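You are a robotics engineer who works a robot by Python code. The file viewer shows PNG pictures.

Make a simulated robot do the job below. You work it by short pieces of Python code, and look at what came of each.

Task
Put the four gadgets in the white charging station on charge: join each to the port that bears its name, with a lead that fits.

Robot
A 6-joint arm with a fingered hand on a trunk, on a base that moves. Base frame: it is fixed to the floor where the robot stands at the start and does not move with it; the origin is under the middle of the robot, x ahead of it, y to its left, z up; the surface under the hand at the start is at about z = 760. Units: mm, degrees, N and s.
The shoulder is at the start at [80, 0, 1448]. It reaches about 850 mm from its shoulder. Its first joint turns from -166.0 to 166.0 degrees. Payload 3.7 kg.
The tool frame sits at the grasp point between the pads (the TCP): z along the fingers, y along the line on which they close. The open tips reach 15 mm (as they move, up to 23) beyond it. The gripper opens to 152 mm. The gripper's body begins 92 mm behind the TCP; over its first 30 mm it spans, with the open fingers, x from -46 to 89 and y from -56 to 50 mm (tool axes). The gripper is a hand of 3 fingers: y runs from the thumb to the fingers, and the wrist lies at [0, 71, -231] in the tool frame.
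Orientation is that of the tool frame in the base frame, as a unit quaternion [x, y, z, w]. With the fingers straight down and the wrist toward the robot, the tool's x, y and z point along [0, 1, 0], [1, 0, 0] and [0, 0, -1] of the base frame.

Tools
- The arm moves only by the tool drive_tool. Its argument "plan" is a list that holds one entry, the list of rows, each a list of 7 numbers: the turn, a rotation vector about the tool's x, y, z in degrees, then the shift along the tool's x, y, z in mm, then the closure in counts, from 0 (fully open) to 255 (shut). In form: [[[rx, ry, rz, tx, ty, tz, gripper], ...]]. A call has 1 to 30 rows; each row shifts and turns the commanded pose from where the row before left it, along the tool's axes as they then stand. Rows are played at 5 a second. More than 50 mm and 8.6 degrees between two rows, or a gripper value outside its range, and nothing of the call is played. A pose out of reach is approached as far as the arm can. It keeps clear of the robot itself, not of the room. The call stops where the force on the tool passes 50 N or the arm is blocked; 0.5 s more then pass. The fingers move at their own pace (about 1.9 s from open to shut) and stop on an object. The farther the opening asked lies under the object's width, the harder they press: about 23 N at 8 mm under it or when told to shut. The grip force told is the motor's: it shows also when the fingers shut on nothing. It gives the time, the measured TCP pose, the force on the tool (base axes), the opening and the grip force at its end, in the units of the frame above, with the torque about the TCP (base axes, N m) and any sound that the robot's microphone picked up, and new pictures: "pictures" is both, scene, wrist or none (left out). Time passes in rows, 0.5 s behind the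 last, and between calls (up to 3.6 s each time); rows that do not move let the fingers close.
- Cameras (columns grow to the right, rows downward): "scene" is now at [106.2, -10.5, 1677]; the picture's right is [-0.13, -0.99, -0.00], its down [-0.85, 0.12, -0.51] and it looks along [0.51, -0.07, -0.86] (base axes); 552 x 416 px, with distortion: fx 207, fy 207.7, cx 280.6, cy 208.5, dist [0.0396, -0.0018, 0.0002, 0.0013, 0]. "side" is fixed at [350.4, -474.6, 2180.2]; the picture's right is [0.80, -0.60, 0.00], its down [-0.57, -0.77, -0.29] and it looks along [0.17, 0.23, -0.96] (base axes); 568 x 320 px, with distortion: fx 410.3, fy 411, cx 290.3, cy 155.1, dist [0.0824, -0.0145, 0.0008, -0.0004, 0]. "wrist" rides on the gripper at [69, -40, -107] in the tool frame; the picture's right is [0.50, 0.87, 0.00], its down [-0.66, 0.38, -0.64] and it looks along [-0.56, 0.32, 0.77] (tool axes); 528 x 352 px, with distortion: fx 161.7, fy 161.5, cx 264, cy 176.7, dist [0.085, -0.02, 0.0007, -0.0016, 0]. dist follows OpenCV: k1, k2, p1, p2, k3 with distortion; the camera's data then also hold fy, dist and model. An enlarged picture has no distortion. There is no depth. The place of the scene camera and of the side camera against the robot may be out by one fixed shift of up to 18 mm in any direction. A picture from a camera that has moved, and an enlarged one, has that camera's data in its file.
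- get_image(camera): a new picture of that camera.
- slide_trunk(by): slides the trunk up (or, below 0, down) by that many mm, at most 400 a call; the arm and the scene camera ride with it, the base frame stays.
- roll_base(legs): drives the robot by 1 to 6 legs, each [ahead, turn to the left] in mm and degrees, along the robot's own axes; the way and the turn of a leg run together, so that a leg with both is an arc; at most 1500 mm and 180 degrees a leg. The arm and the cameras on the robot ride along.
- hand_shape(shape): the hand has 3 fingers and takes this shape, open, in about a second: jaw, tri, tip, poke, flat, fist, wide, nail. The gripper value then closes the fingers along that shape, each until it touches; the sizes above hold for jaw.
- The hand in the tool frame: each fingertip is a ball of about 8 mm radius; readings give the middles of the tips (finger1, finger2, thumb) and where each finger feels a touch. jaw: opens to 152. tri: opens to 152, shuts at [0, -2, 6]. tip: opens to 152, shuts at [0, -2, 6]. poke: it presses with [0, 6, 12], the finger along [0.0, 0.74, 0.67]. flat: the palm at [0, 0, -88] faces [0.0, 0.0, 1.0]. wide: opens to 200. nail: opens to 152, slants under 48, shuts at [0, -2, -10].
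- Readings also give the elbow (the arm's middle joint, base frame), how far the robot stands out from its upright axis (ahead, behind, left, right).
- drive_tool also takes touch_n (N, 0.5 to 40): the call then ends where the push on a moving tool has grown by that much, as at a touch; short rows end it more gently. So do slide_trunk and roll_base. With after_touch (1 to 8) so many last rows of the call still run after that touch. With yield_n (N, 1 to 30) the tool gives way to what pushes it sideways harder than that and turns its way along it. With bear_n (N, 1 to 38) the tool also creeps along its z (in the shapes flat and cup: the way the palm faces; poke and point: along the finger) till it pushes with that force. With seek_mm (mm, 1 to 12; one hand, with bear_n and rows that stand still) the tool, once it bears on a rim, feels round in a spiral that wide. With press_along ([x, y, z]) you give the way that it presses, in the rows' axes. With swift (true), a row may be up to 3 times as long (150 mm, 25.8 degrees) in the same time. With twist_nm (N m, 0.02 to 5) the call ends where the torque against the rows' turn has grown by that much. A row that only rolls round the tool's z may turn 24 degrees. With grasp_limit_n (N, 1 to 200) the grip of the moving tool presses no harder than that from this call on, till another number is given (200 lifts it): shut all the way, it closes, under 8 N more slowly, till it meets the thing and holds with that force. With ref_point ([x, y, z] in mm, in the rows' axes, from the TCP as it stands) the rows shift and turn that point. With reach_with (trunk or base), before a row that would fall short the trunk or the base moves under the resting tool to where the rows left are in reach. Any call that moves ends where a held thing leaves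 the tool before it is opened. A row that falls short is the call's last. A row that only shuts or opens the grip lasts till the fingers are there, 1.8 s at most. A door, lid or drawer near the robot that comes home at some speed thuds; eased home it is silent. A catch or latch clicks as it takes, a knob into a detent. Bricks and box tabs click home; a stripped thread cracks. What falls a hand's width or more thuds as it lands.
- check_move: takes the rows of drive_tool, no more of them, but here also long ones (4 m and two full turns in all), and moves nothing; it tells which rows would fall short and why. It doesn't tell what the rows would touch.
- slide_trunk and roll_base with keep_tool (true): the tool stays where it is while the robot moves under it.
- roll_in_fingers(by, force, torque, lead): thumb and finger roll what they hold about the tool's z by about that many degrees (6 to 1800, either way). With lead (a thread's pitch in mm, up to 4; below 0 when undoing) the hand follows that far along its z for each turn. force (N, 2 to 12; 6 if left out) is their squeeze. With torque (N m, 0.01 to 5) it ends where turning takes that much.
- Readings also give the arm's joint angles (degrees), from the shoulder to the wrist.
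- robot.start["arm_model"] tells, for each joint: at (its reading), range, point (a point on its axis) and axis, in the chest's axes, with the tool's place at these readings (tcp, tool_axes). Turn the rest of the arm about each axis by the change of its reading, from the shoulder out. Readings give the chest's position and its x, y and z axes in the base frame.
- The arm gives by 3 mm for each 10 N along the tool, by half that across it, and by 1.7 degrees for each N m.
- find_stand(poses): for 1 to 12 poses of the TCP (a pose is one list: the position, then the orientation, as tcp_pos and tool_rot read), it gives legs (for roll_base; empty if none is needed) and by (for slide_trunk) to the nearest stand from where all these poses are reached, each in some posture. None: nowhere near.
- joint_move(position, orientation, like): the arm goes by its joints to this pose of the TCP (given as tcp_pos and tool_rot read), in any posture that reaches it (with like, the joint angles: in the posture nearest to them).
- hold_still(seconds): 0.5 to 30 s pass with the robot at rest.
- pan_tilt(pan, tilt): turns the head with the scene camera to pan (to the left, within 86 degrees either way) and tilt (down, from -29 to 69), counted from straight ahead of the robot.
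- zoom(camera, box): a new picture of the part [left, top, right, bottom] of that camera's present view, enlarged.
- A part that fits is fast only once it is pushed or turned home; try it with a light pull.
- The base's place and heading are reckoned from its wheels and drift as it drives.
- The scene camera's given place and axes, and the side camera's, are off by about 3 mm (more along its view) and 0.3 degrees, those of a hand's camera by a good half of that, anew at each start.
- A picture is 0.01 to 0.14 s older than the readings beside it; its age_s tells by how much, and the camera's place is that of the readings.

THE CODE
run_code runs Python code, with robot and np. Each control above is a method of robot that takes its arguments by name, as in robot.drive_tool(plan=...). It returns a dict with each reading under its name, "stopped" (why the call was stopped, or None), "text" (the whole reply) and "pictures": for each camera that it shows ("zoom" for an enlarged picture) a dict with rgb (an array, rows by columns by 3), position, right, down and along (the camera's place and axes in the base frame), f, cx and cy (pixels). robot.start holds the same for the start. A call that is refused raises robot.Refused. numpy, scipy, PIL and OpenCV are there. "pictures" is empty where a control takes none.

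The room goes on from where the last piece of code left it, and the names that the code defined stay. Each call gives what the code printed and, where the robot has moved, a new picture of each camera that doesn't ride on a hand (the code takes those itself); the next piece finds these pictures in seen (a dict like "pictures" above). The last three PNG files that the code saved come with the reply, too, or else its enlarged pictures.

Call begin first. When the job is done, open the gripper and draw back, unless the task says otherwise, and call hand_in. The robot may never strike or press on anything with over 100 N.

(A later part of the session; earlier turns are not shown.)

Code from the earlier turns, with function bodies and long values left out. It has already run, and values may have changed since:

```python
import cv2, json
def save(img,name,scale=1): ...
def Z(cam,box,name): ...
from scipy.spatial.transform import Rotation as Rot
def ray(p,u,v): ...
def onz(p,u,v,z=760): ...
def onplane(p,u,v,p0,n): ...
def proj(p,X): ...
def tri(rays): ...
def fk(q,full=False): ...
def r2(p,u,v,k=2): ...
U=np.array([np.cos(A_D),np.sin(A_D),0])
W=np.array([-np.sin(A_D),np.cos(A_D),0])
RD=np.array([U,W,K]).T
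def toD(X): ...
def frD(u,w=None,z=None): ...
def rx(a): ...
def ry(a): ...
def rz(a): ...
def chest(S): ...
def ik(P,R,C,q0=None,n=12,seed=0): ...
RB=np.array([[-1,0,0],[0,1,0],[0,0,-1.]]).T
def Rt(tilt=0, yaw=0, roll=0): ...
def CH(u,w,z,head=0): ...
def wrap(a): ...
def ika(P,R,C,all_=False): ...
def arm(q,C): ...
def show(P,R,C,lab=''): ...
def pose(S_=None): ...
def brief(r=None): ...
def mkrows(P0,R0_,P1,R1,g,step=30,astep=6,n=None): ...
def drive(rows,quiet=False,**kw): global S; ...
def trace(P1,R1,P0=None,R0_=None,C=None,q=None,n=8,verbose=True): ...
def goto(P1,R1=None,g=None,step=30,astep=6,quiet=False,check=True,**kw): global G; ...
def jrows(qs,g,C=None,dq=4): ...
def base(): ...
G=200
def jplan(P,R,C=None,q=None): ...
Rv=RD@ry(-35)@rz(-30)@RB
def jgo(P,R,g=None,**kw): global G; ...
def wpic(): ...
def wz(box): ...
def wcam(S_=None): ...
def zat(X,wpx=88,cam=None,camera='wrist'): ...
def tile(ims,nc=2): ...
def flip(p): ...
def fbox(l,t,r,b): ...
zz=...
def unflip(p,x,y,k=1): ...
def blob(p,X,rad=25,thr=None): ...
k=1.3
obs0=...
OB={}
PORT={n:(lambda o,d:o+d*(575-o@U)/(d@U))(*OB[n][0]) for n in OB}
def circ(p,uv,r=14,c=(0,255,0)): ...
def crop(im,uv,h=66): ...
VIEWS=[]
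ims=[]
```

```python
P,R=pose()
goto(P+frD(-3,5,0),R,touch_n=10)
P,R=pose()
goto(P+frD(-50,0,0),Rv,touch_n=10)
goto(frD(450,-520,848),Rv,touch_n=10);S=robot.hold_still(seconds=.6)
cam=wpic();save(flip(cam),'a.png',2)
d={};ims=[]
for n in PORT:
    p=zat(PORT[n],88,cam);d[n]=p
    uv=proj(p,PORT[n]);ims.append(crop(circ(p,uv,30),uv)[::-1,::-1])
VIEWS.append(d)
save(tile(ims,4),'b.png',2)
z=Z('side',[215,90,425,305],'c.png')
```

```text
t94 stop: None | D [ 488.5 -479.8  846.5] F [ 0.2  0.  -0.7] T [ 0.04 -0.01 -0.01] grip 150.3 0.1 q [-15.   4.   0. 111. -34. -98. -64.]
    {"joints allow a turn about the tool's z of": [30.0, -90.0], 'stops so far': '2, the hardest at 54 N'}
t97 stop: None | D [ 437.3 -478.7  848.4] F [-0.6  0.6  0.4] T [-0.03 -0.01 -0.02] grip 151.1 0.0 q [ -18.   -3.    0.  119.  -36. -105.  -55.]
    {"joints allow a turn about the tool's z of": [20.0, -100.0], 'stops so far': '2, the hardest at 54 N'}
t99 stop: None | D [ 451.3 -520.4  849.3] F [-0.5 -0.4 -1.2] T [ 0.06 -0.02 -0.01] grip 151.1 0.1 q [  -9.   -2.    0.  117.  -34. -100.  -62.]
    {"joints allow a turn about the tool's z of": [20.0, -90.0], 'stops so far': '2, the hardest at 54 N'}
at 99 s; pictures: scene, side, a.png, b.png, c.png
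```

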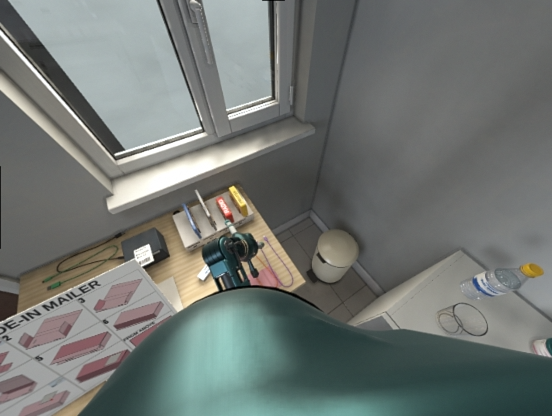

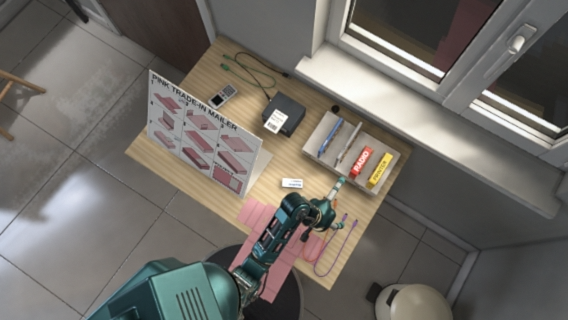

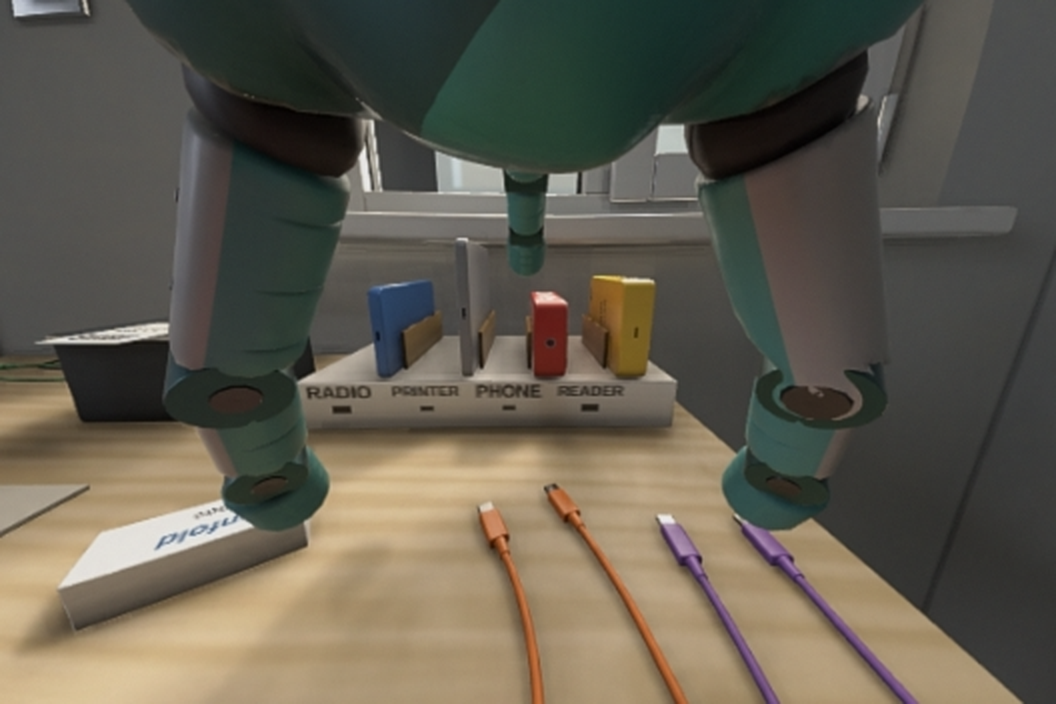

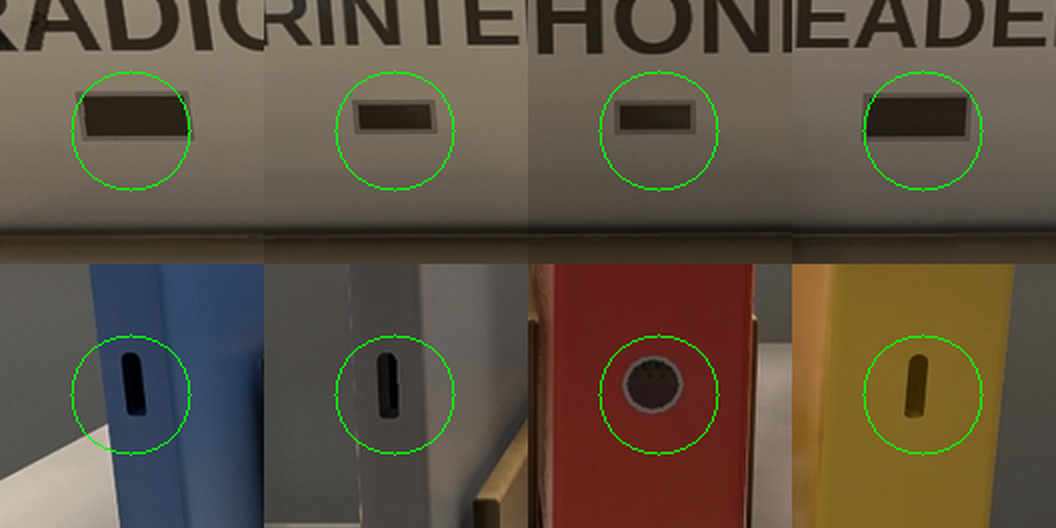

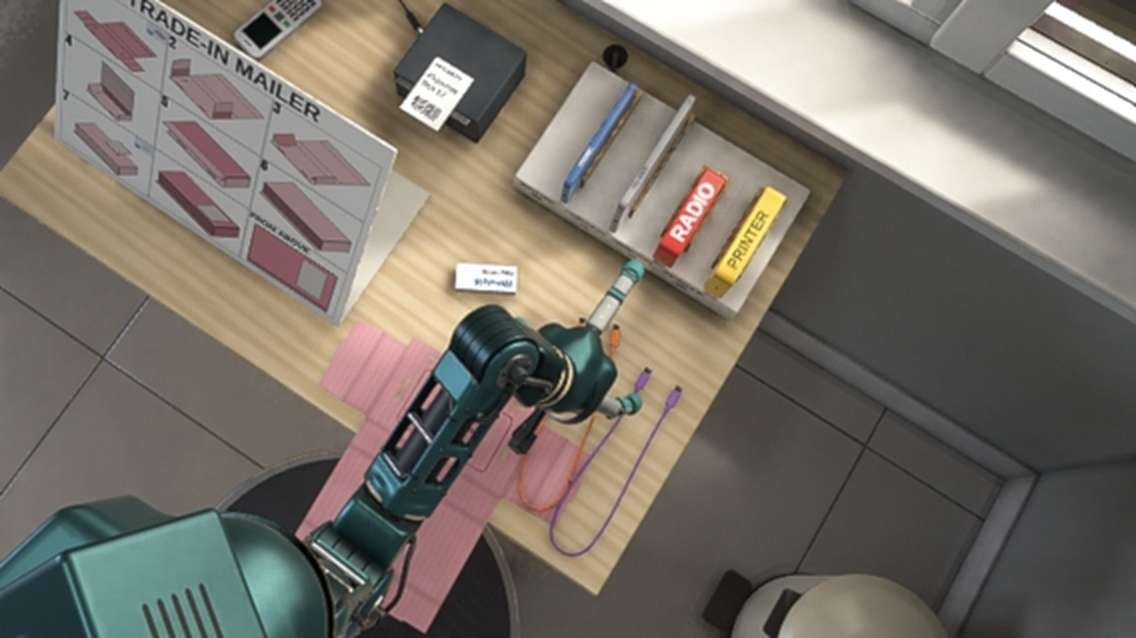

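```python
def rect(p,O,e1,e2,ra,rb,k=6,grid=10,lab=True):
    # picture warped on plane O+a*e1+b*e2 ; a to the right, b up
    a=np.arange(ra[0],ra[1],1/k);b=np.arange(rb[1],rb[0],-1/k)
    X=np.array(O)+a[None,:,None]*np.array(e1)+b[:,None,None]*np.array(e2)
    uv=proj(p,X.reshape(-1,3)).reshape(len(b),len(a),2).astype(np.float32)
    im=cv2.remap(np.ascontiguousarray(p['rgb']),uv[...,0],uv[...,1],cv2.INTER_CUBIC)
    if grid:
        ov=im.copy()
        for t in np.arange(np.ceil(ra[0]/grid)*grid,ra[1],grid):
            x=int(round((t-ra[0])*k));cv2.line(ov,(x,0),(x,im.shape[0]),(255,255,255),1)
        for t in np.arange(np.ceil(rb[0]/grid)*grid,rb[1],grid):
            y=int(round((rb[1]-t)*k));cv2.line(ov,(0,y),(im.shape[1],y),(255,255,255),1)
        im=cv2.addWeighted(im,.72,ov,.28,0)
        for t in np.arange(np.ceil(ra[0]/grid)*grid,ra[1],grid):
            cv2.putText(im,'%g'%abs(t),(int((t-ra[0])*k)+1,11),0,.36,(255,255,0),1)
        for t in np.arange(np.ceil(rb[0]/grid)*grid,rb[1],grid):
            cv2.putText(im,'%g'%t,(1,int((rb[1]-t)*k)-2),0,.36,(255,255,0),1)
    return im
def setg(g,**kw):
    global G;G=g
    return drive([[0,0,0,0,0,0,g]],True,**kw)
ims=[]
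for sh,g in (('tip',228),('nail',228)):
    if sh!=S['shape']: S=robot.hand_shape(shape=sh)
    setg(g);S=robot.hold_still(seconds=.5);print(S['fingertips'],S['grip_width'])
    P,R=pose();p=wz([40,90,290,300])
    ims.append(rect(p,P,-R[:,1],-R[:,2],(-10,90),(-30,110),5))
    save(p['rgb'],'b.png' if sh=='tip' else 'c.png',1.5)
save(tile(ims),'a.png')
```

```text
[[13.7, 9.0, 7.2], [-13.5, 8.9, 5.9], [0.4, -17.4, 5.8]] 16.1
[[14.1, 7.9, -9.5], [-14.8, 7.3, -10.3], [0.2, -15.9, -10.0]] 15.1
at 108 s; pictures: scene, side, b.png, c.png, a.png
```

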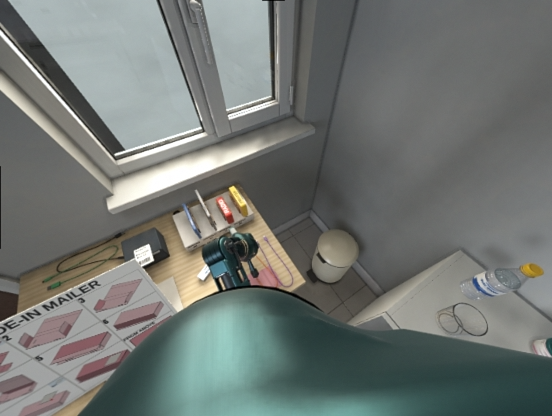

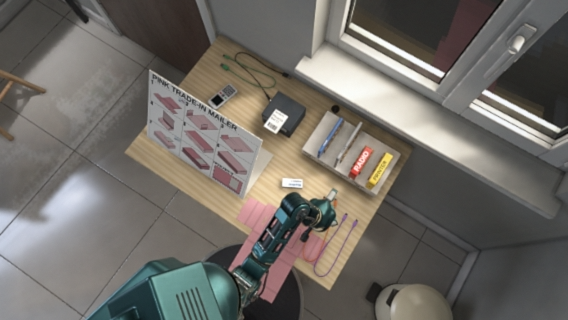

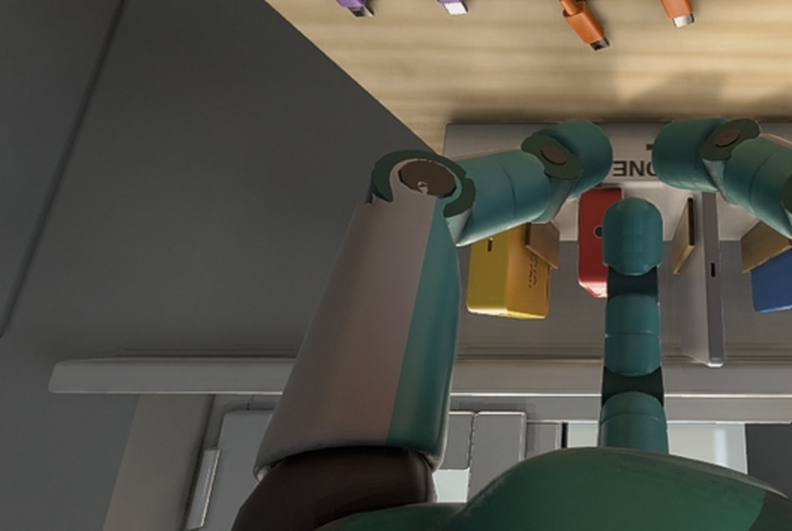

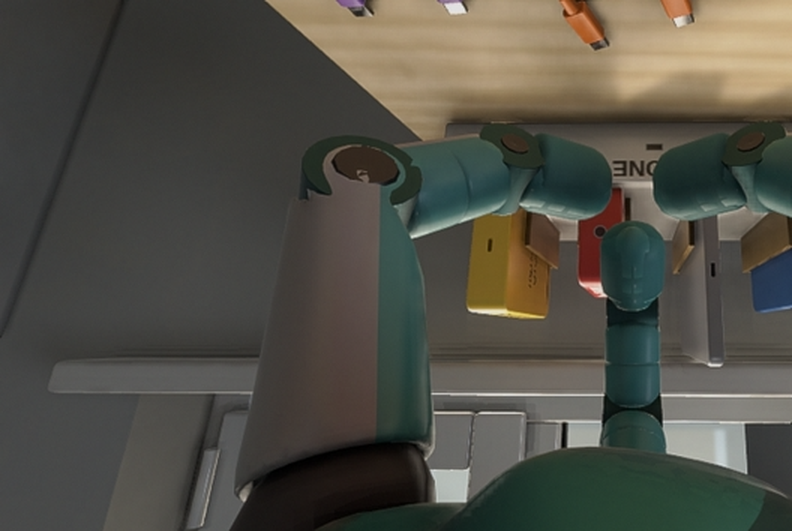

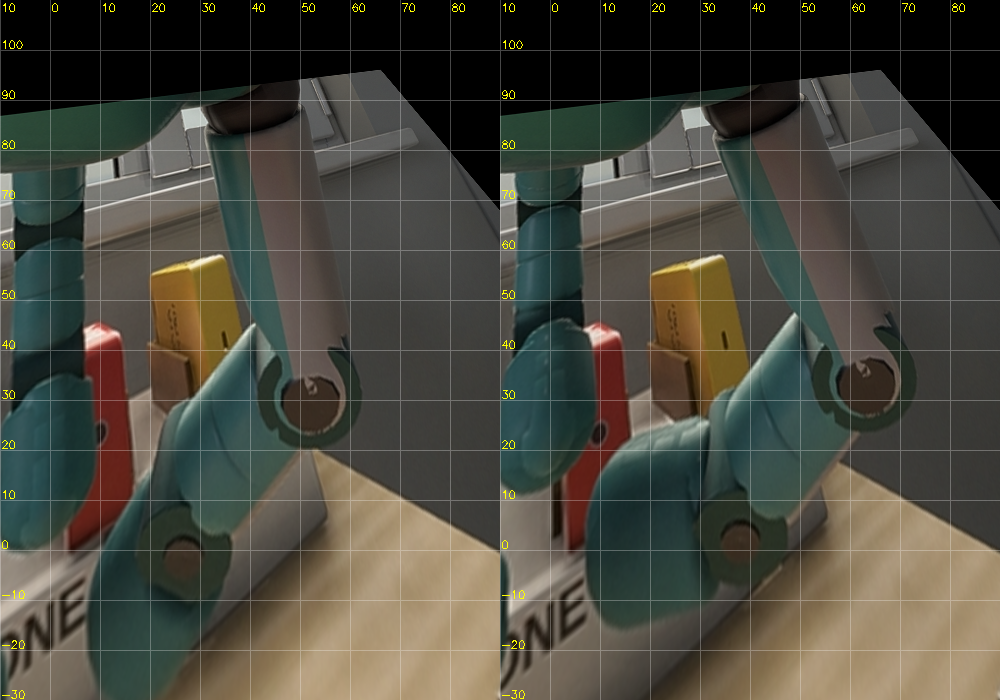

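```python
FANG=np.radians([30,150,270])
def finger_joints(r):
    # tip shape: tip centre (r, z=6); distal link ~32 deg from axis when near shut
    tipc=np.array([r,6.]);a=np.radians(np.interp(r,[8,17,40,84],[32,32,20,-10]))
    d=tipc+21*np.array([np.sin(a),-np.cos(a)]);b=np.array([40.,-92]);L1,L2=53.5,35.6
    v=d-b;D=np.linalg.norm(v);D_=min(D,L1+L2-.01);x=(L1*L1-L2*L2+D_*D_)/(2*D_);h=np.sqrt(max(L1*L1-x*x,0))
    k=b+v/D*x+h*np.array([v[1],-v[0]])/D
    return b,k,d,tipc
def hand_spheres(r=(17,17,17)):
    out=[]
    for i,a in enumerate(FANG):
        J=finger_joints(r[i]);rad=[12,11.5,10,8]
        for s_ in range(3):
            for t in np.linspace(0,1,5):
                p=J[s_]*(1-t)+J[s_+1]*t;out.append((p[0]*np.cos(a),p[0]*np.sin(a),p[1],rad[s_]*(1-t)+rad[s_+1]*t,i))
        out.append((36*np.cos(a),36*np.sin(a),-106,18,3))
    out+=[(0,0,-120,38,3),(0,12,-155,38,3),(0,40,-194,40,4),(0,71,-231,52,4)]
    out+=[(74,-43,-115,19,5),(55,-32,-125,14,5),(35,-20,-130,14,5)]
    return np.array(out)
NAMES=['f1','f2','th','palm','wrist','cam','arm']
BOX=dict(desk=([205,-680,725],[790,165,760]),station=([560,-650,760],[735,-335,802]),
 phone=([558,-412,800],[712,-395,878]),reader=([558,-480,800],[722,-464,915]),radio=([558,-555,800],[672,-522,868]),printer=([558,-622,800],[690,-590,880]),
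 sill=([735,-1200,920],[900,-205,950]),wall=([790,-1300,0],[900,600,2500]),lp=([540,-300,760],[695,-170,835]),ear=([415,-440,760],[480,-375,778]),signfoot=([300,-290,760],[470,145,764]),mobile=([500,-20,760],[615,40,778]))
def clear(P,R,r=(17,17,17),q=None,C=None,skip=(),top=3):
    H=hand_spheres(r);X=toD(P+H[:,:3]@R.T);rad=H[:,3];ids=H[:,4].astype(int)
    if q is not None:
        C=C or chest(S);_,_,pts=fk(q,True);pp=[toD(C[0]+C[1]@pts[i]) for i in (1,3,5)]
        ex=[pp[j]*(1-t)+pp[j+1]*t for j in (0,1) for t in np.linspace(0,1,7)]
        X=np.vstack([X,ex]);rad=np.r_[rad,[65]*7,[50]*7];ids=np.r_[ids,[6]*14]
    res=[]
    for n,(lo,hi) in BOX.items():
        if n in skip: continue
        dd=np.maximum(np.array(lo)-X,X-np.array(hi));d=np.linalg.norm(np.maximum(dd,0),axis=1)+np.minimum(dd.max(1),0)-rad
        i=d.argmin();res.append((round(float(d[i]),1),n,NAMES[ids[i]]))
    a=np.array([305,760.]);b=np.array([455,1030.]);Y=X[:,[0,2]];t=np.clip((Y-a)@(b-a)/((b-a)@(b-a)),0,1)
    d=np.hypot(np.linalg.norm(Y-a-t[:,None]*(b-a),axis=1),np.maximum(np.maximum(-285-X[:,1],X[:,1]-145),0))-rad-3
    i=d.argmin();res.append((round(float(d[i]),1),'sign',NAMES[ids[i]]))
    return sorted(res)[:top]
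print(finger_joints(17),finger_joints(84))
print(clear(frD(491,-482,848),Rv,(84,84,84)))
S=robot.hand_shape(shape='tip');setg(100)
for P_ in (frD(470,-610,830),frD(470,-430,890)):
    print(clear(P_,Rv,(58,58,58)))
```

```text
(array([ 40., -92.]), array([ 50.46, -39.53]), array([ 28.13, -11.81]), array([17.,  6.])) (array([ 40., -92.]), array([ 72.31, -49.36]), array([ 80.35, -14.68]), array([84.,  6.]))
[(-6.5, 'reader', 'f2'), (33.0, 'ear', 'f1'), (38.3, 'radio', 'f2')]
[(29.0, 'printer', 'f2'), (40.5, 'desk', 'f1'), (58.3, 'radio', 'f2')]
[(42.4, 'reader', 'f2'), (49.7, 'phone', 'f2'), (71.3, 'sign', 'f1')]
at 110 s; pictures: scene, side
```

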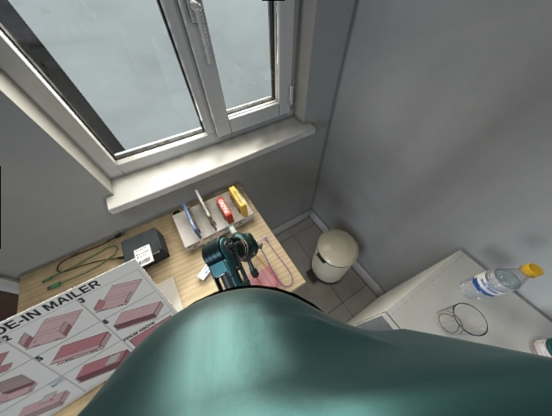

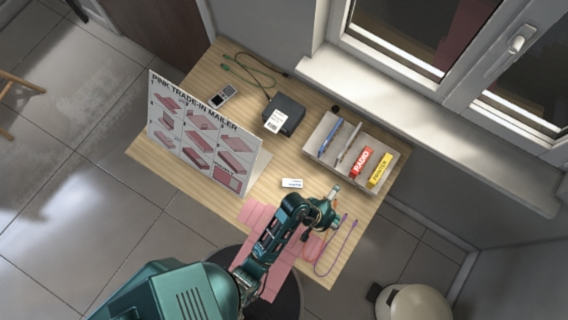

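```python
def g2r(g): return 8+76*(255-g)/255
def currs(g=None):
    r=[np.hypot(*t[:2]) for t in S['fingertips']]
    return [max(x,g2r(G if g is None else g)) for x in r]
def trace(P1,R1,P0=None,R0_=None,C=None,q=None,n=8,verbose=True,r=None,skip=()):
    if P0 is None: P0,R0_=pose()
    C=C or chest(S); q=np.array(S['joint angles']) if q is None else q
    r=r or currs()
    rv=Rot.from_matrix(R0_.T@R1).as_rotvec();mm=999;cm=(999,)
    for t in np.linspace(0,1,n+1)[1:]:
        P=P0+t*(P1-P0);R=R0_@Rot.from_rotvec(rv*t).as_matrix()
        ss=ika(P,R,C,True)
        if not ss:
            if verbose: print('  out of reach at',t)
            return -99,cm
        qn,m=min(ss,key=lambda s:np.abs(wrap(s[0]-q)).sum());mm=min(mm,m);q=qn
        c=clear(P,R,r,q,C,skip);cm=min(cm,c[0])
        if verbose: print('  ',round(t,2),q.round(),round(m),*arm(q,C),c[:2])
    return mm,cm
def goto(P1,R1=None,g=None,step=30,astep=6,quiet=False,margin=8,skip=(),**kw):
    global G
    P0,R0_=pose()
    if R1 is None: R1=R0_
    if g is not None: G=g
    n=max(4,int(np.linalg.norm(P1-P0)/10),int(np.degrees(Rot.from_matrix(R0_.T@R1).magnitude())/4))
    m,c=trace(P1,R1,verbose=False,n=n,skip=skip)
    if m<-1 or c[0]<margin:
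        trace(P1,R1,skip=skip); raise Exception('refused path: joint margin %s clearance %s'%(m,c))
    drive(mkrows(P0,R0_,np.array(P1,float),R1,G,step,astep),quiet,**kw)
    return S
def jcheck(qs,r=None,C=None,qa=None,verbose=False):
    C=C or chest(S);qa=np.array(S['joint angles'],float) if qa is None else np.array(qa,float);cm=(999,);r=r or currs()
    for q1 in qs:
        q1=np.array(q1,float);n=max(2,int(np.abs(q1-qa).max()/3))
        for t in np.linspace(0,1,n+1)[1:]:
            q=qa+t*(q1-qa);p,R=fk(q);c=clear(C[0]+C[1]@p,C[1]@R,r,q,C);cm=min(cm,c[0])
            if verbose: print(q.round(),toD(C[0]+C[1]@p).round(),c[0])
        qa=q1
    return cm
def jgo(P,R,g=None,via=(),margin=15,**kw):
    global G
    if g is not None: G=g
    qs=list(via);qs.append(jplan(P,R,q=np.array(qs[-1]) if qs else None))
    c=jcheck(qs)
    if c[0]<margin:
        jcheck(qs,verbose=True);raise Exception('refused %s'%(c,))
    rows,path=jrows(qs,G); drive(rows,True,**kw)
    if S['stopped']: raise Exception('stopped')
    goto(P,R,margin=-99)
def portviews():
    global S
    S=robot.hold_still(seconds=.6)
    cam=wpic();d={}
    for n in PORT: d[n]=zat(PORT[n],88,cam)
    return d
setg(0)
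goto(frD(455,-610,835),Rv);VIEWS.append(portviews())
goto(frD(455,-545,890),Rv);VIEWS.append(portviews())
ims=[]
for d in VIEWS[-2:]:
    for n in PORT:
        p=d[n];uv=proj(p,PORT[n]);ims.append(crop(circ(p,uv,30),uv)[::-1,::-1])
save(tile(ims,4),'a.png',2)
```

```text
t113 stop: None | D [ 453.  -609.5  834.2] F [ 0.1 -0.4  0.8] T [0.   0.   0.01] grip 152.0 0.0 q [  8.   1.   0. 111. -28. -90. -74.]
    {"joints allow a turn about the tool's z of": [40.0, -80.0], 'stops so far': '2, the hardest at 54 N'}
t114 stop: None | D [ 454.5 -542.9  889.7] F [-0.5 -0.5  0.4] T [-0.02 -0.02 -0.03] grip 152.0 0.0 q [  -5.    3.    0.  122.  -34. -106.  -71.]
    {"joints allow a turn about the tool's z of": [10.0, -90.0], 'stops so far': '2, the hardest at 54 N'}
at 115 s; pictures: scene, side, a.png
```

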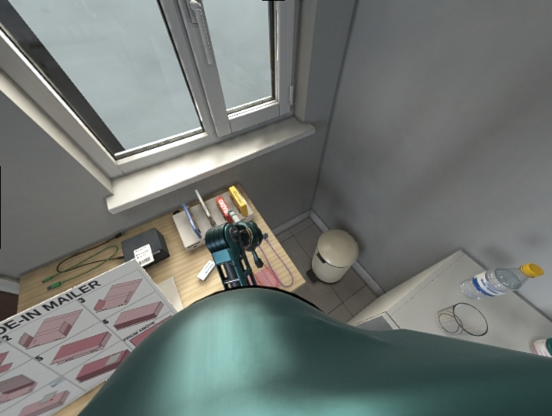

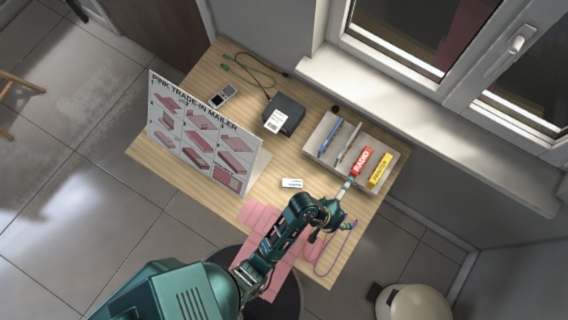

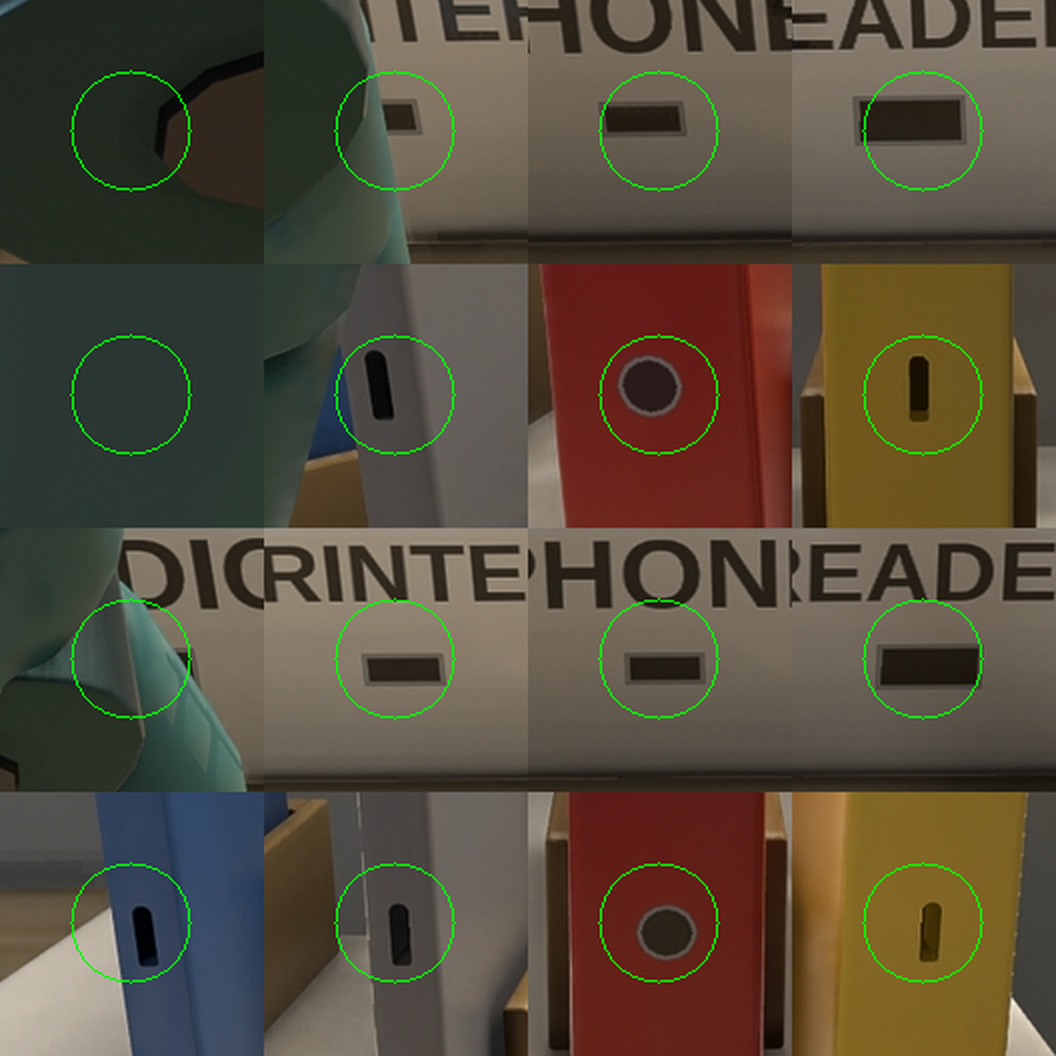

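```python
off={0:dict(sRADIO=(46,-6),sPRINTER=(39,-6),sPHONE=(33,-7),sREADER=(26,-7),gPHONE=(39,-3),gREADER=(24,-4),gRADIO=(22,-3)),
2:dict(sRADIO=(4,-15),sPRINTER=(0,-14),sPHONE=(-4,-14),sREADER=(-7,-14),gPHONE=(3,-11),gREADER=(-7,-10),gRADIO=(-6,-11),gPRINTER=(-7,-9)),
3:dict(sPHONE=(-17,-13),sREADER=(-13,-11),gREADER=(-16,-10),gRADIO=(-9,-9),gPRINTER=(-4,-6)),
4:dict(sPRINTER=(8,10),sPHONE=(6,9),sREADER=(7,7),gPHONE=(14,12),gREADER=(5,11),gRADIO=(8,9),gPRINTER=(7,9))}
P_old=dict(PORT)
for i,o in off.items():
    for n,(dx,dy) in o.items():
        p=VIEWS[i][n];uv=np.round(proj(p,P_old[n]))-np.array([dx,dy])/2
        OB[n].append(ray(p,*uv))
for n in OB:
    X,e=tri(OB[n]);PORT[n]=X;print(n,toD(X),e)
cam=wpic();save(flip(cam),'a.png',2)
```

```text
sRADIO [ 557.11 -378.76  782.77] [0.81, 0.45, 0.5]
sPRINTER [ 562.13 -441.69  780.54] [0.72, 0.57, 1.11, 1.44]
sPHONE [ 566.35 -506.41  778.96] [0.88, 0.54, 1.41, 0.46, 1.42]
sREADER [ 568.68 -572.1   778.36] [0.83, 0.53, 1.46, 0.43, 1.46]
gPHONE [ 562.97 -409.86  838.65] [0.72, 0.14, 1.07, 1.37]
gREADER [ 568.06 -473.46  855.51] [0.43, 0.16, 1.47, 0.45, 1.16]
gRADIO [ 569.83 -539.25  832.31] [0.63, 0.2, 1.39, 0.46, 1.38]
gPRINTER [ 572.59 -605.13  839.87] [0.35, 1.35, 0.46, 1.4]
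at 115 s; pictures: a.png
```

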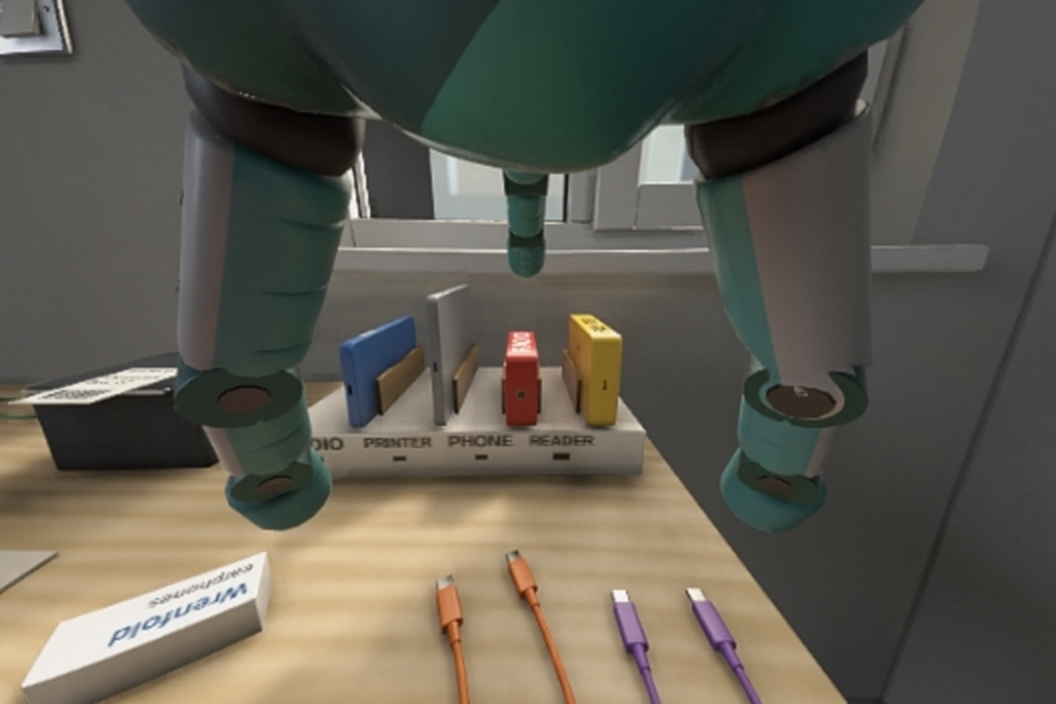

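```python
def fl(p,x,y,k=2): return ray(p,*unflip(p,x,y,k))
for n,(x,y) in dict(o1=(450,602),o2=(521,571),p1=(631,626),p2=(712,620),ear1=(265,553),ear2=(25,690)).items():
    o,d=fl(cam,x,y);z=766 if n[0]!='e' else 776;print(n,toD(o+d*(z-o[2])/d[2]))
setg(130)
Rv2=RD@ry(-5)@rz(-30)@RB
S=robot.slide_trunk(by=50,keep_tool=True);brief()
goto(frD(450,-545,830),Rv)
print(trace(frD(475,-545,805),Rv2))
```

```text
o1 [ 460.45 -507.2   766.  ]
o2 [ 476.63 -542.36  766.  ]
p1 [ 450.55 -594.09  766.  ]
p2 [ 454.49 -633.13  766.  ]
ear1 [ 481.32 -403.21  776.  ]
ear2 [ 420.52 -359.6   776.  ]
t118 stop: None | D [ 456.8 -544.1  889.9] F [ 0.1  0.3 -0.2] T [-0.01  0.01  0.01] grip 74.7 0.1 q [ -5.  -1.   0. 114. -33. -96. -64.]
    {'stops so far': '2, the hardest at 54 N'}
t120 stop: None | D [ 449.7 -545.1  830.8] F [-0.4  0.4  0. ] T [ 0.01  0.02 -0.02] grip 74.7 0.1 q [ -4.  -3.   0. 104. -32. -85. -58.]
    {"joints allow a turn about the tool's z of": [250.0, -80.0], 'stops so far': '2, the hardest at 54 N'}
   0.12 [ -5.  -0.   0. 101. -33. -89. -60.] 26 [ 102. -455. 1028.] [ 364. -484. 1043.] [(42.7, 'desk', 'th'), (55.3, 'radio', 'f2')]
   0.25 [ -5.   2.   0.  99. -33. -92. -62.] 23 [ 119. -457. 1030.] [ 382. -484. 1046.] [(40.6, 'desk', 'th'), (51.0, 'radio', 'f2')]
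   0.38 [ -6.   5.   0.  95. -34. -95. -63.] 20 [ 137. -458. 1033.] [ 399. -484. 1047.] [(38.5, 'desk', 'th'), (46.0, 'radio', 'f2')]
   0.5 [ -6.   8.   0.  91. -34. -98. -65.] 17 [ 154. -460. 1037.] [ 417. -484. 1047.] [(36.5, 'desk', 'th'), (38.5, 'radio', 'f2')]
   0.62 [  -6.   12.    0.   87.  -35. -100.  -66.] 15 [ 172. -461. 1042.] [ 435. -484. 1046.] [(30.3, 'radio', 'f2'), (34.6, 'desk', 'th')]
   0.75 [  -6.   15.    0.   82.  -35. -101.  -67.] 14 [ 190. -462. 1048.] [ 454. -484. 1044.] [(22.2, 'radio', 'f2'), (32.7, 'desk', 'th')]
   0.88 [  -7.   18.    0.   76.  -36. -103.  -67.] 12 [ 209. -463. 1056.] [ 472. -484. 1042.] [(15.2, 'radio', 'f2'), (30.9, 'desk', 'th')]
   1.0 [  -7.   22.    0.   70.  -36. -103.  -68.] 12 [ 228. -464. 1065.] [ 490. -484. 1038.] [(8.5, 'radio', 'f2'), (29.1, 'desk', 'f1')]
(np.float64(11.515887695751445), (8.5, 'radio', 'f2'))
at 120 s; pictures: scene, side
```

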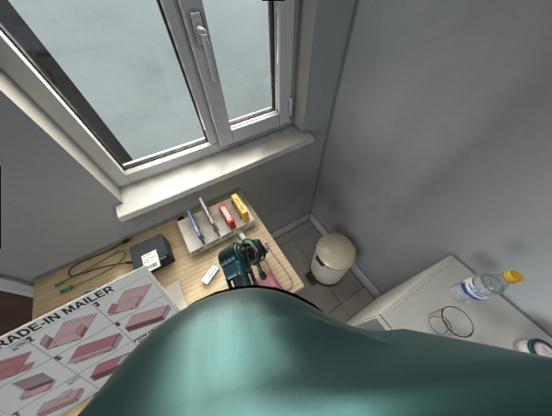

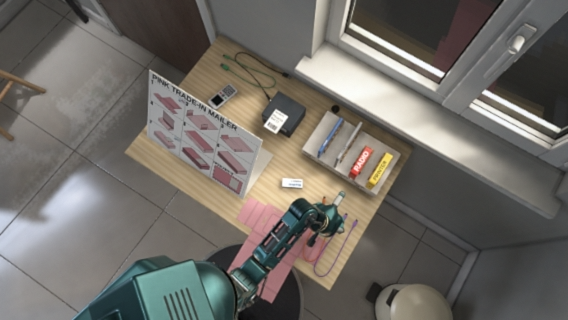

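```python
PL=dict(o1=frD(460,-507,766),o2=frD(477,-542,766),p1=frD(450,-594,766),p2=frD(454,-633,766))
def top(p,X,h=25,k=10,z=None,hw=None):
    d=toD(X);z=d[2] if z is None else z;hw=hw or h
    c=np.round(d[:2]/5)*5
    return rect(p,frD(0,0,z),-W,U,(-c[1]-hw,-c[1]+hw),(c[0]-h,c[0]+h),k,5)
PV=[];ims=[]
for w in (-525,-610):
    goto(frD(465,w,800),Rv2);S=robot.hold_still(seconds=.5);cam=wpic();d={}
    for n in PL:
        d[n]=zat(PL[n],110,cam);ims.append(top(d[n],PL[n],25,10,766,17))
    PV.append(d)
save(tile(ims,4),'a.png');save(flip(cam),'b.png',2)
```

```text
t121 stop: None | D [ 466.1 -524.1  800.2] F [ 0.3  0.3 -0.4] T [-0.02  0.01  0.03] grip 74.7 0.1 q [ -10.   20.    0.   72.  -36. -105.  -66.]
    {"joints allow a turn about the tool's z of": [20.0, -100.0], 'stops so far': '2, the hardest at 54 N'}
t123 stop: None | D [ 463.  -608.7  799.4] F [-0.5  1.7  0.5] T [-0.01  0.03 -0.01] grip 74.7 0.0 q [  2.  22.   0.  69. -37. -97. -74.]
    {"joints allow a turn about the tool's z of": [60.0, -90.0], 'stops so far': '2, the hardest at 54 N'}
at 123 s; pictures: scene, side, a.png, b.png
```

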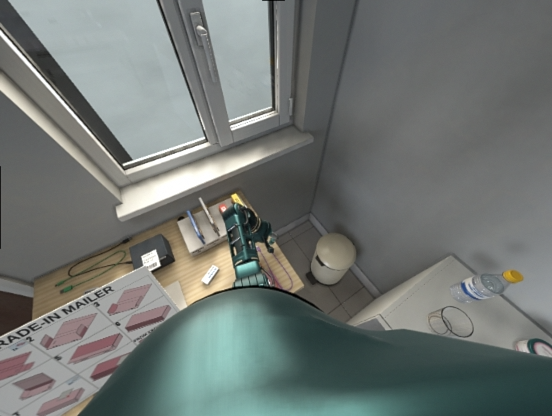

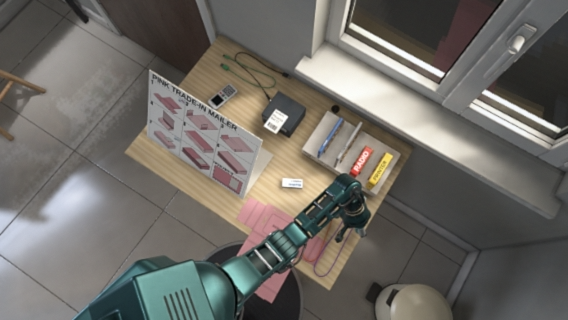

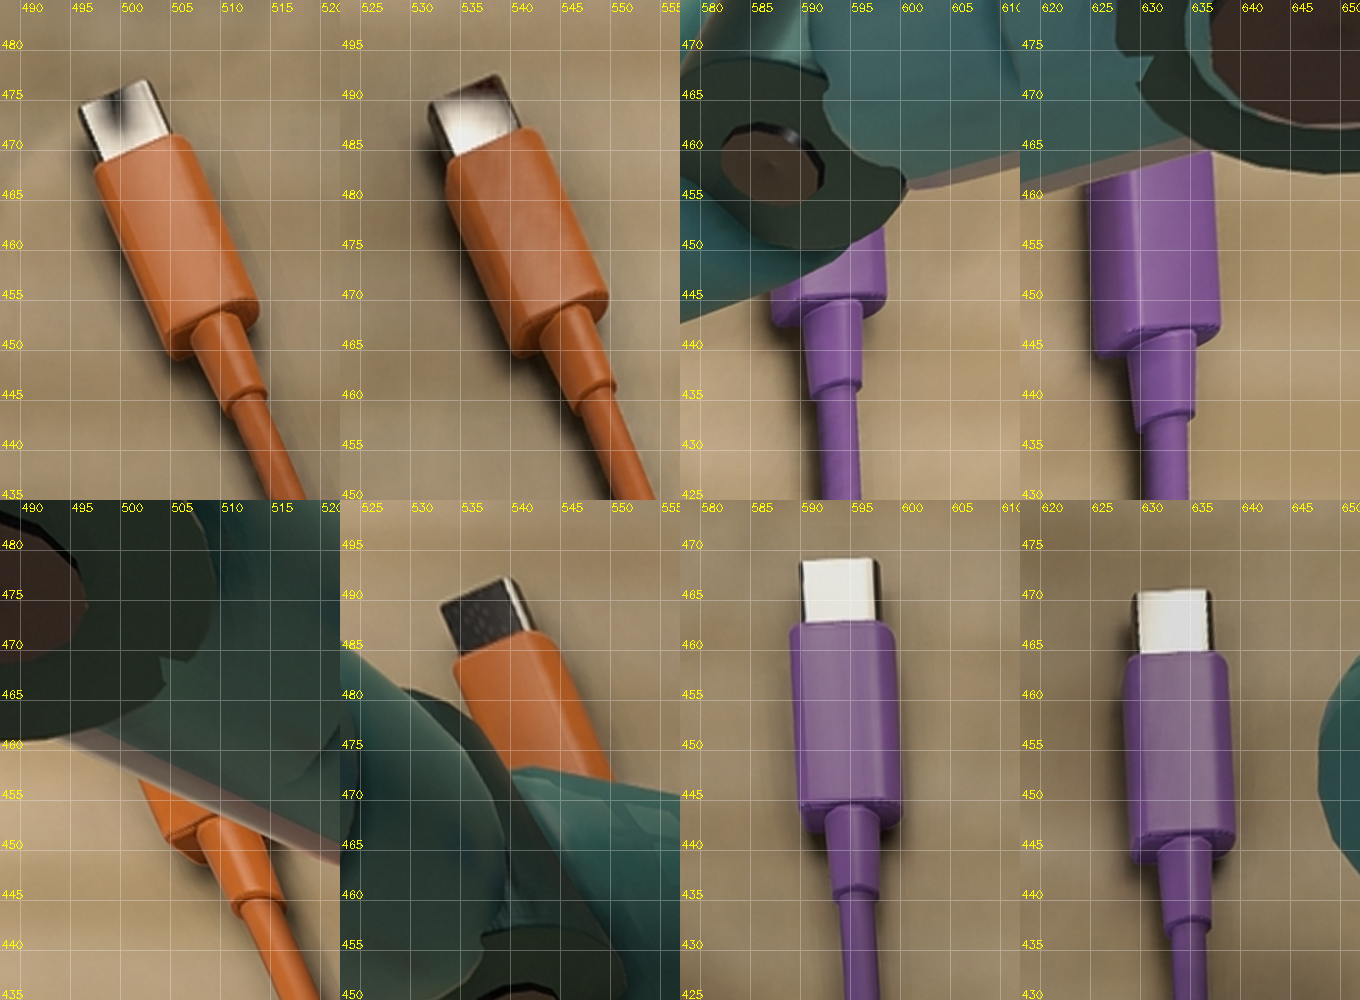

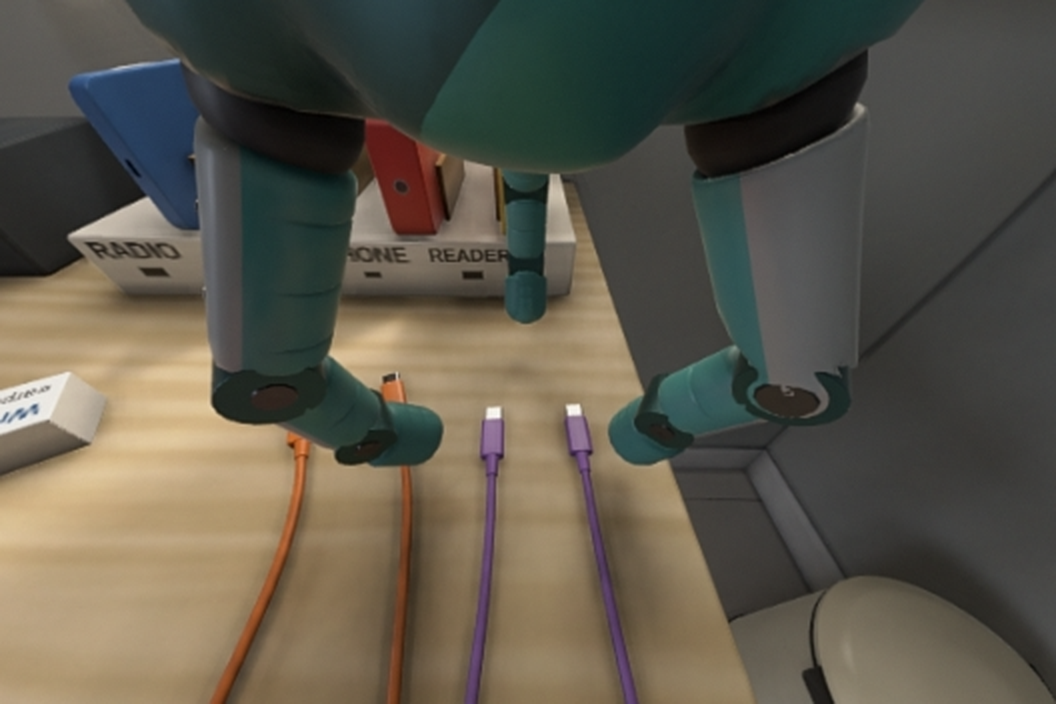

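```python
TOPA=dict(f1=30,f2=150,th=270)
def tvec(top): a=np.radians(TOPA[top]);return np.array([np.cos(a),np.sin(a),0])
def Rplug(yaw=0,roll=0,pitch=0): return RD@rz(yaw)@ry(-pitch)@rx(roll)
def Rin(theta,top):
    # tool axes expressed in plug frame (f,l,n)
    th=np.radians(theta);z=np.array([np.sin(th),0,-np.cos(th)]);t=np.array([np.cos(th),0,np.sin(th)]);s_=np.cross(z,t)
    tt=tvec(top);ss=np.cross([0,0,1.],tt)
    return np.array([t,s_,z]).T@np.array([tt,ss,[0,0,1.]])
def pinch(top,r=14.5): return np.array([0,0,6.])-r/2*tvec(top)
def penpose(X,theta,top,yaw=0,roll=0,r=14.5):
    R=Rplug(yaw,roll)@Rin(theta,top);return X-R@pinch(top,r),R
BOX.update(station=([564,-645,760],[735,-335,802]),phone=([566,-416,800],[712,-400,878]),reader=([567,-480,800],[722,-466,915]),radio=([569,-553,800],[672,-526,868]),printer=([570,-620,800],[690,-592,880]),desk=([205,-668,725],[790,165,760]),ear=([415,-425,760],[485,-355,776]))
def showc(P,R,C,lab='',r=(15,15,15),skip=()):
    ss=ika(P,R,C)
    if not ss: print(lab,'none')
    for q,m in ss: print(lab,q.round(),round(m),*arm(q,C),clear(P,R,r,q,C,skip))
C=chest(S);print(toD(C[0]))
for top in ('f1','th'):
    print('==',top)
    showc(*penpose(frD(456,-509,769),60,top,22),C,'o1')
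    showc(*penpose(frD(450,-633,769),60,top,0),C,'p2')
    for n in PORT:
        if n[0]=='s': showc(*penpose(PORT[n]+frD(-17,0,4),60,top),C,n)
for n in PORT:
    if n[0]=='g':
        for roll in (-90,90): showc(*penpose(PORT[n]+frD(-17,0,0),60,'th',0,roll),C,n+str(roll))
```

```text
[  -8.61 -436.31 1369.3 ]
== f1
o1 [ 26.   4.   0.  70.  46. -92. -24.] 23 [ 117. -488. 1031.] [ 309. -634.  924.] [(0.8, 'desk', 'f2'), (54.0, 'ear', 'th'), (89.7, 'station', 'f1')]
o1 [-154.  -64.    0.   70. -102.  -47.  -98.] 2 [ 301. -629. 1188.] [ 309. -634.  924.] [(0.8, 'desk', 'f2'), (54.0, 'ear', 'th'), (89.7, 'station', 'f1')]
o1 [-154.  -64.    0.   70.   78.   47.   82.] 2 [ 301. -629. 1188.] [ 309. -634.  924.] [(0.8, 'desk', 'f2'), (54.0, 'ear', 'th'), (89.7, 'station', 'f1')]
p2 [ 40.   6.   0.  67.  48. -85. -19.] 30 [ 115. -508. 1034.] [ 266. -694.  924.] [(0.8, 'desk', 'f2'), (94.9, 'station', 'f1'), (102.3, 'printer', 'f1')]
p2 [-140.  -64.    0.   67.  -96.  -48.  -95.] 2 [ 253. -678. 1188.] [ 266. -694.  924.] [(0.8, 'desk', 'f2'), (94.9, 'station', 'f1'), (102.3, 'printer', 'f1')]
p2 [-140.  -64.    0.   67.   84.   48.   85.] 2 [ 253. -678. 1188.] [ 266. -694.  924.] [(0.8, 'desk', 'f2'), (94.9, 'station', 'f1'), (102.3, 'printer', 'f1')]
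sRADIO [-14.   0.   0.  78.  45. -50.  23.] 65 [ 107. -450. 1028.] [ 356. -440.  942.] [(5.4, 'station', 'f1'), (8.4, 'ear', 'f2'), (17.9, 'phone', 'f1')]
sRADIO [ -14.    0.    0.   78. -135.   50. -157.] 5 [ 107. -450. 1028.] [ 356. -440.  942.] [(5.4, 'station', 'f1'), (8.4, 'ear', 'f2'), (17.9, 'phone', 'f1')]
sPRINTER [ -1.   2.   0.  76.  49. -58.  12.] 57 [ 117. -460. 1030.] [ 362. -503.  940.] [(-0.0, 'station', 'f1'), (9.0, 'ear', 'th'), (16.3, 'desk', 'f2')]
sPHONE [ 10.   6.   0.  70.  50. -66.   2.] 49 [ 137. -478. 1034.] [ 366. -568.  938.] [(-4.5, 'station', 'f1'), (13.4, 'radio', 'f1'), (14.7, 'desk', 'f2')]
sREADER [ 20.  12.   0.  62.  51. -72.  -6.] 43 [ 161. -508. 1043.] [ 368. -633.  938.] [(-6.8, 'station', 'f1'), (12.1, 'radio', 'f1'), (13.2, 'printer', 'f1')]
sREADER [-160.  -66.    0.   62.  -83.  -48.  -86.] 0 [ 323. -606. 1196.] [ 368. -633.  938.] [(-6.8, 'station', 'f1'), (12.1, 'radio', 'f1'), (13.2, 'printer', 'f1')]
sREADER [-160.  -66.    0.   62.   97.   48.   94.] 0 [ 323. -606. 1196.] [ 368. -633.  938.] [(-6.8, 'station', 'f1'), (12.1, 'radio', 'f1'), (13.2, 'printer', 'f1')]
== th
o1 [ 30.   2.   0.  48. 116. -77.  44.] 38 [ 104. -482. 1029.] [ 237. -598.  832.] [(0.8, 'desk', 'f1'), (54.0, 'ear', 'f2'), (89.7, 'station', 'th')]
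o1 [-150.  -43.    0.   48.  -64. -102.   -4.] 13 [ 226. -588. 1096.] [ 236. -598.  832.] [(0.8, 'desk', 'f1'), (54.0, 'ear', 'f2'), (89.7, 'station', 'th')]
p2 [ 40.   4.   0.  45. 125. -70.  39.] 39 [ 105. -497. 1031.] [ 213. -633.  832.] [(0.8, 'desk', 'f1'), (94.9, 'station', 'th'), (102.3, 'printer', 'th')]
p2 [-140.  -43.    0.   45.  -52. -101.   -2.] 14 [ 198. -613. 1095.] [ 213. -633.  832.] [(0.8, 'desk', 'f1'), (94.9, 'station', 'th'), (102.3, 'printer', 'th')]
sRADIO [ -29.    3.    0.   52. -157.  -48.  -19.] 7 [ 119. -436. 1030.] [ 303. -379.  850.] [(5.4, 'station', 'th'), (8.4, 'ear', 'f1'), (17.9, 'phone', 'th')]
sRADIO [-29.   3.   0.  52.  23.  48. 161.] 7 [ 119. -436. 1030.] [ 303. -379.  850.] [(5.4, 'station', 'th'), (8.4, 'ear', 'f1'), (17.9, 'phone', 'th')]
sRADIO [ 151.  -48.    0.   52.   18. -104.    1.] 11 [ 288. -384. 1114.] [ 303. -379.  850.] [(5.4, 'station', 'th'), (8.4, 'ear', 'f1'), (17.9, 'phone', 'th')]
sPRINTER none
sPHONE [  1.   4.   0.  49. 163. -48.  13.] 1 [ 129. -465. 1032.] [ 313. -506.  846.] [(-4.5, 'station', 'th'), (13.4, 'radio', 'th'), (14.7, 'desk', 'f1')]
sPHONE [   1.    4.    0.   49.  -17.   48. -167.] 5 [ 129. -465. 1032.] [ 313. -506.  846.] [(-4.5, 'station', 'th'), (13.4, 'radio', 'th'), (14.7, 'desk', 'f1')]
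sREADER [ 15.  10.   0.  41. 148. -55.  24.] 16 [ 154. -493. 1039.] [ 315. -572.  846.] [(-6.8, 'station', 'th'), (12.1, 'radio', 'th'), (13.2, 'printer', 'th')]
gPHONE-90 [ -35.    9.    0.   40. -160.  -43. -105.] 4 [ 151. -416. 1038.] [ 309. -346.  839.] [(5.0, 'phone', 'th'), (10.6, 'sign', 'wrist'), (10.8, 'ear', 'f2')]
gPHONE-90 [-35.   9.   0.  40.  20.  43.  75.] 12 [ 151. -416. 1038.] [ 309. -346.  839.] [(5.0, 'phone', 'th'), (10.6, 'sign', 'wrist'), (10.8, 'ear', 'f2')]
gPHONE-90 [145. -43.   0.  40.  14. -86. -91.] 19 [ 261. -368. 1097.] [ 309. -346.  839.] [(5.0, 'phone', 'th'), (10.6, 'sign', 'wrist'), (10.8, 'ear', 'f2')]
gPHONE90 [ -6.   4.   0.  46.   8.  40. -96.] 15 [ 130. -457. 1032.] [ 309. -473.  839.] [(-14.3, 'desk', 'cam'), (7.9, 'phone', 'th'), (10.8, 'ear', 'f1')]
gREADER-90 [-21.   3.   0.  54.  -1.  34.  90.] 21 [ 119. -443. 1030.] [ 314. -410.  856.] [(4.8, 'reader', 'th'), (9.3, 'phone', 'th'), (30.4, 'ear', 'palm')]
gREADER-90 [159. -49.   0.  54.  -0. -95. -90.] 5 [ 301. -412. 1119.] [ 314. -410.  856.] [(4.8, 'reader', 'th'), (9.3, 'phone', 'th'), (30.4, 'ear', 'palm')]
gREADER90 [  8.   5.   0.  51. -16.  35. -77.] 20 [ 129. -472. 1032.] [ 314. -537.  856.] [(2.5, 'desk', 'cam'), (5.6, 'reader', 'th'), (10.4, 'radio', 'th')]
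gRADIO-90 [ -6.   7.   0.  40. 158. -45. -74.] 6 [ 148. -459. 1036.] [ 316. -476.  832.] [(-0.1, 'radio', 'th'), (8.9, 'reader', 'th'), (12.7, 'station', 'f2')]
gRADIO-90 [ -6.   7.   0.  40. -22.  45. 106.] 10 [ 148. -459. 1036.] [ 316. -476.  832.] [(-0.1, 'radio', 'th'), (8.9, 'reader', 'th'), (12.7, 'station', 'f2')]
gRADIO90 none
gPRINTER-90 [  9.  10.   0.  39. 139. -49. -60.] 25 [ 155. -483. 1039.] [ 319. -542.  840.] [(-1.0, 'printer', 'th'), (6.0, 'radio', 'th'), (17.5, 'station', 'f2')]
gPRINTER-90 [  9.  10.   0.  39. -41.  49. 120.] 6 [ 155. -483. 1039.] [ 319. -542.  840.] [(-1.0, 'printer', 'th'), (6.0, 'radio', 'th'), (17.5, 'station', 'f2')]
gPRINTER90 none
at 123 s; pictures: none, as the robot has not moved
```

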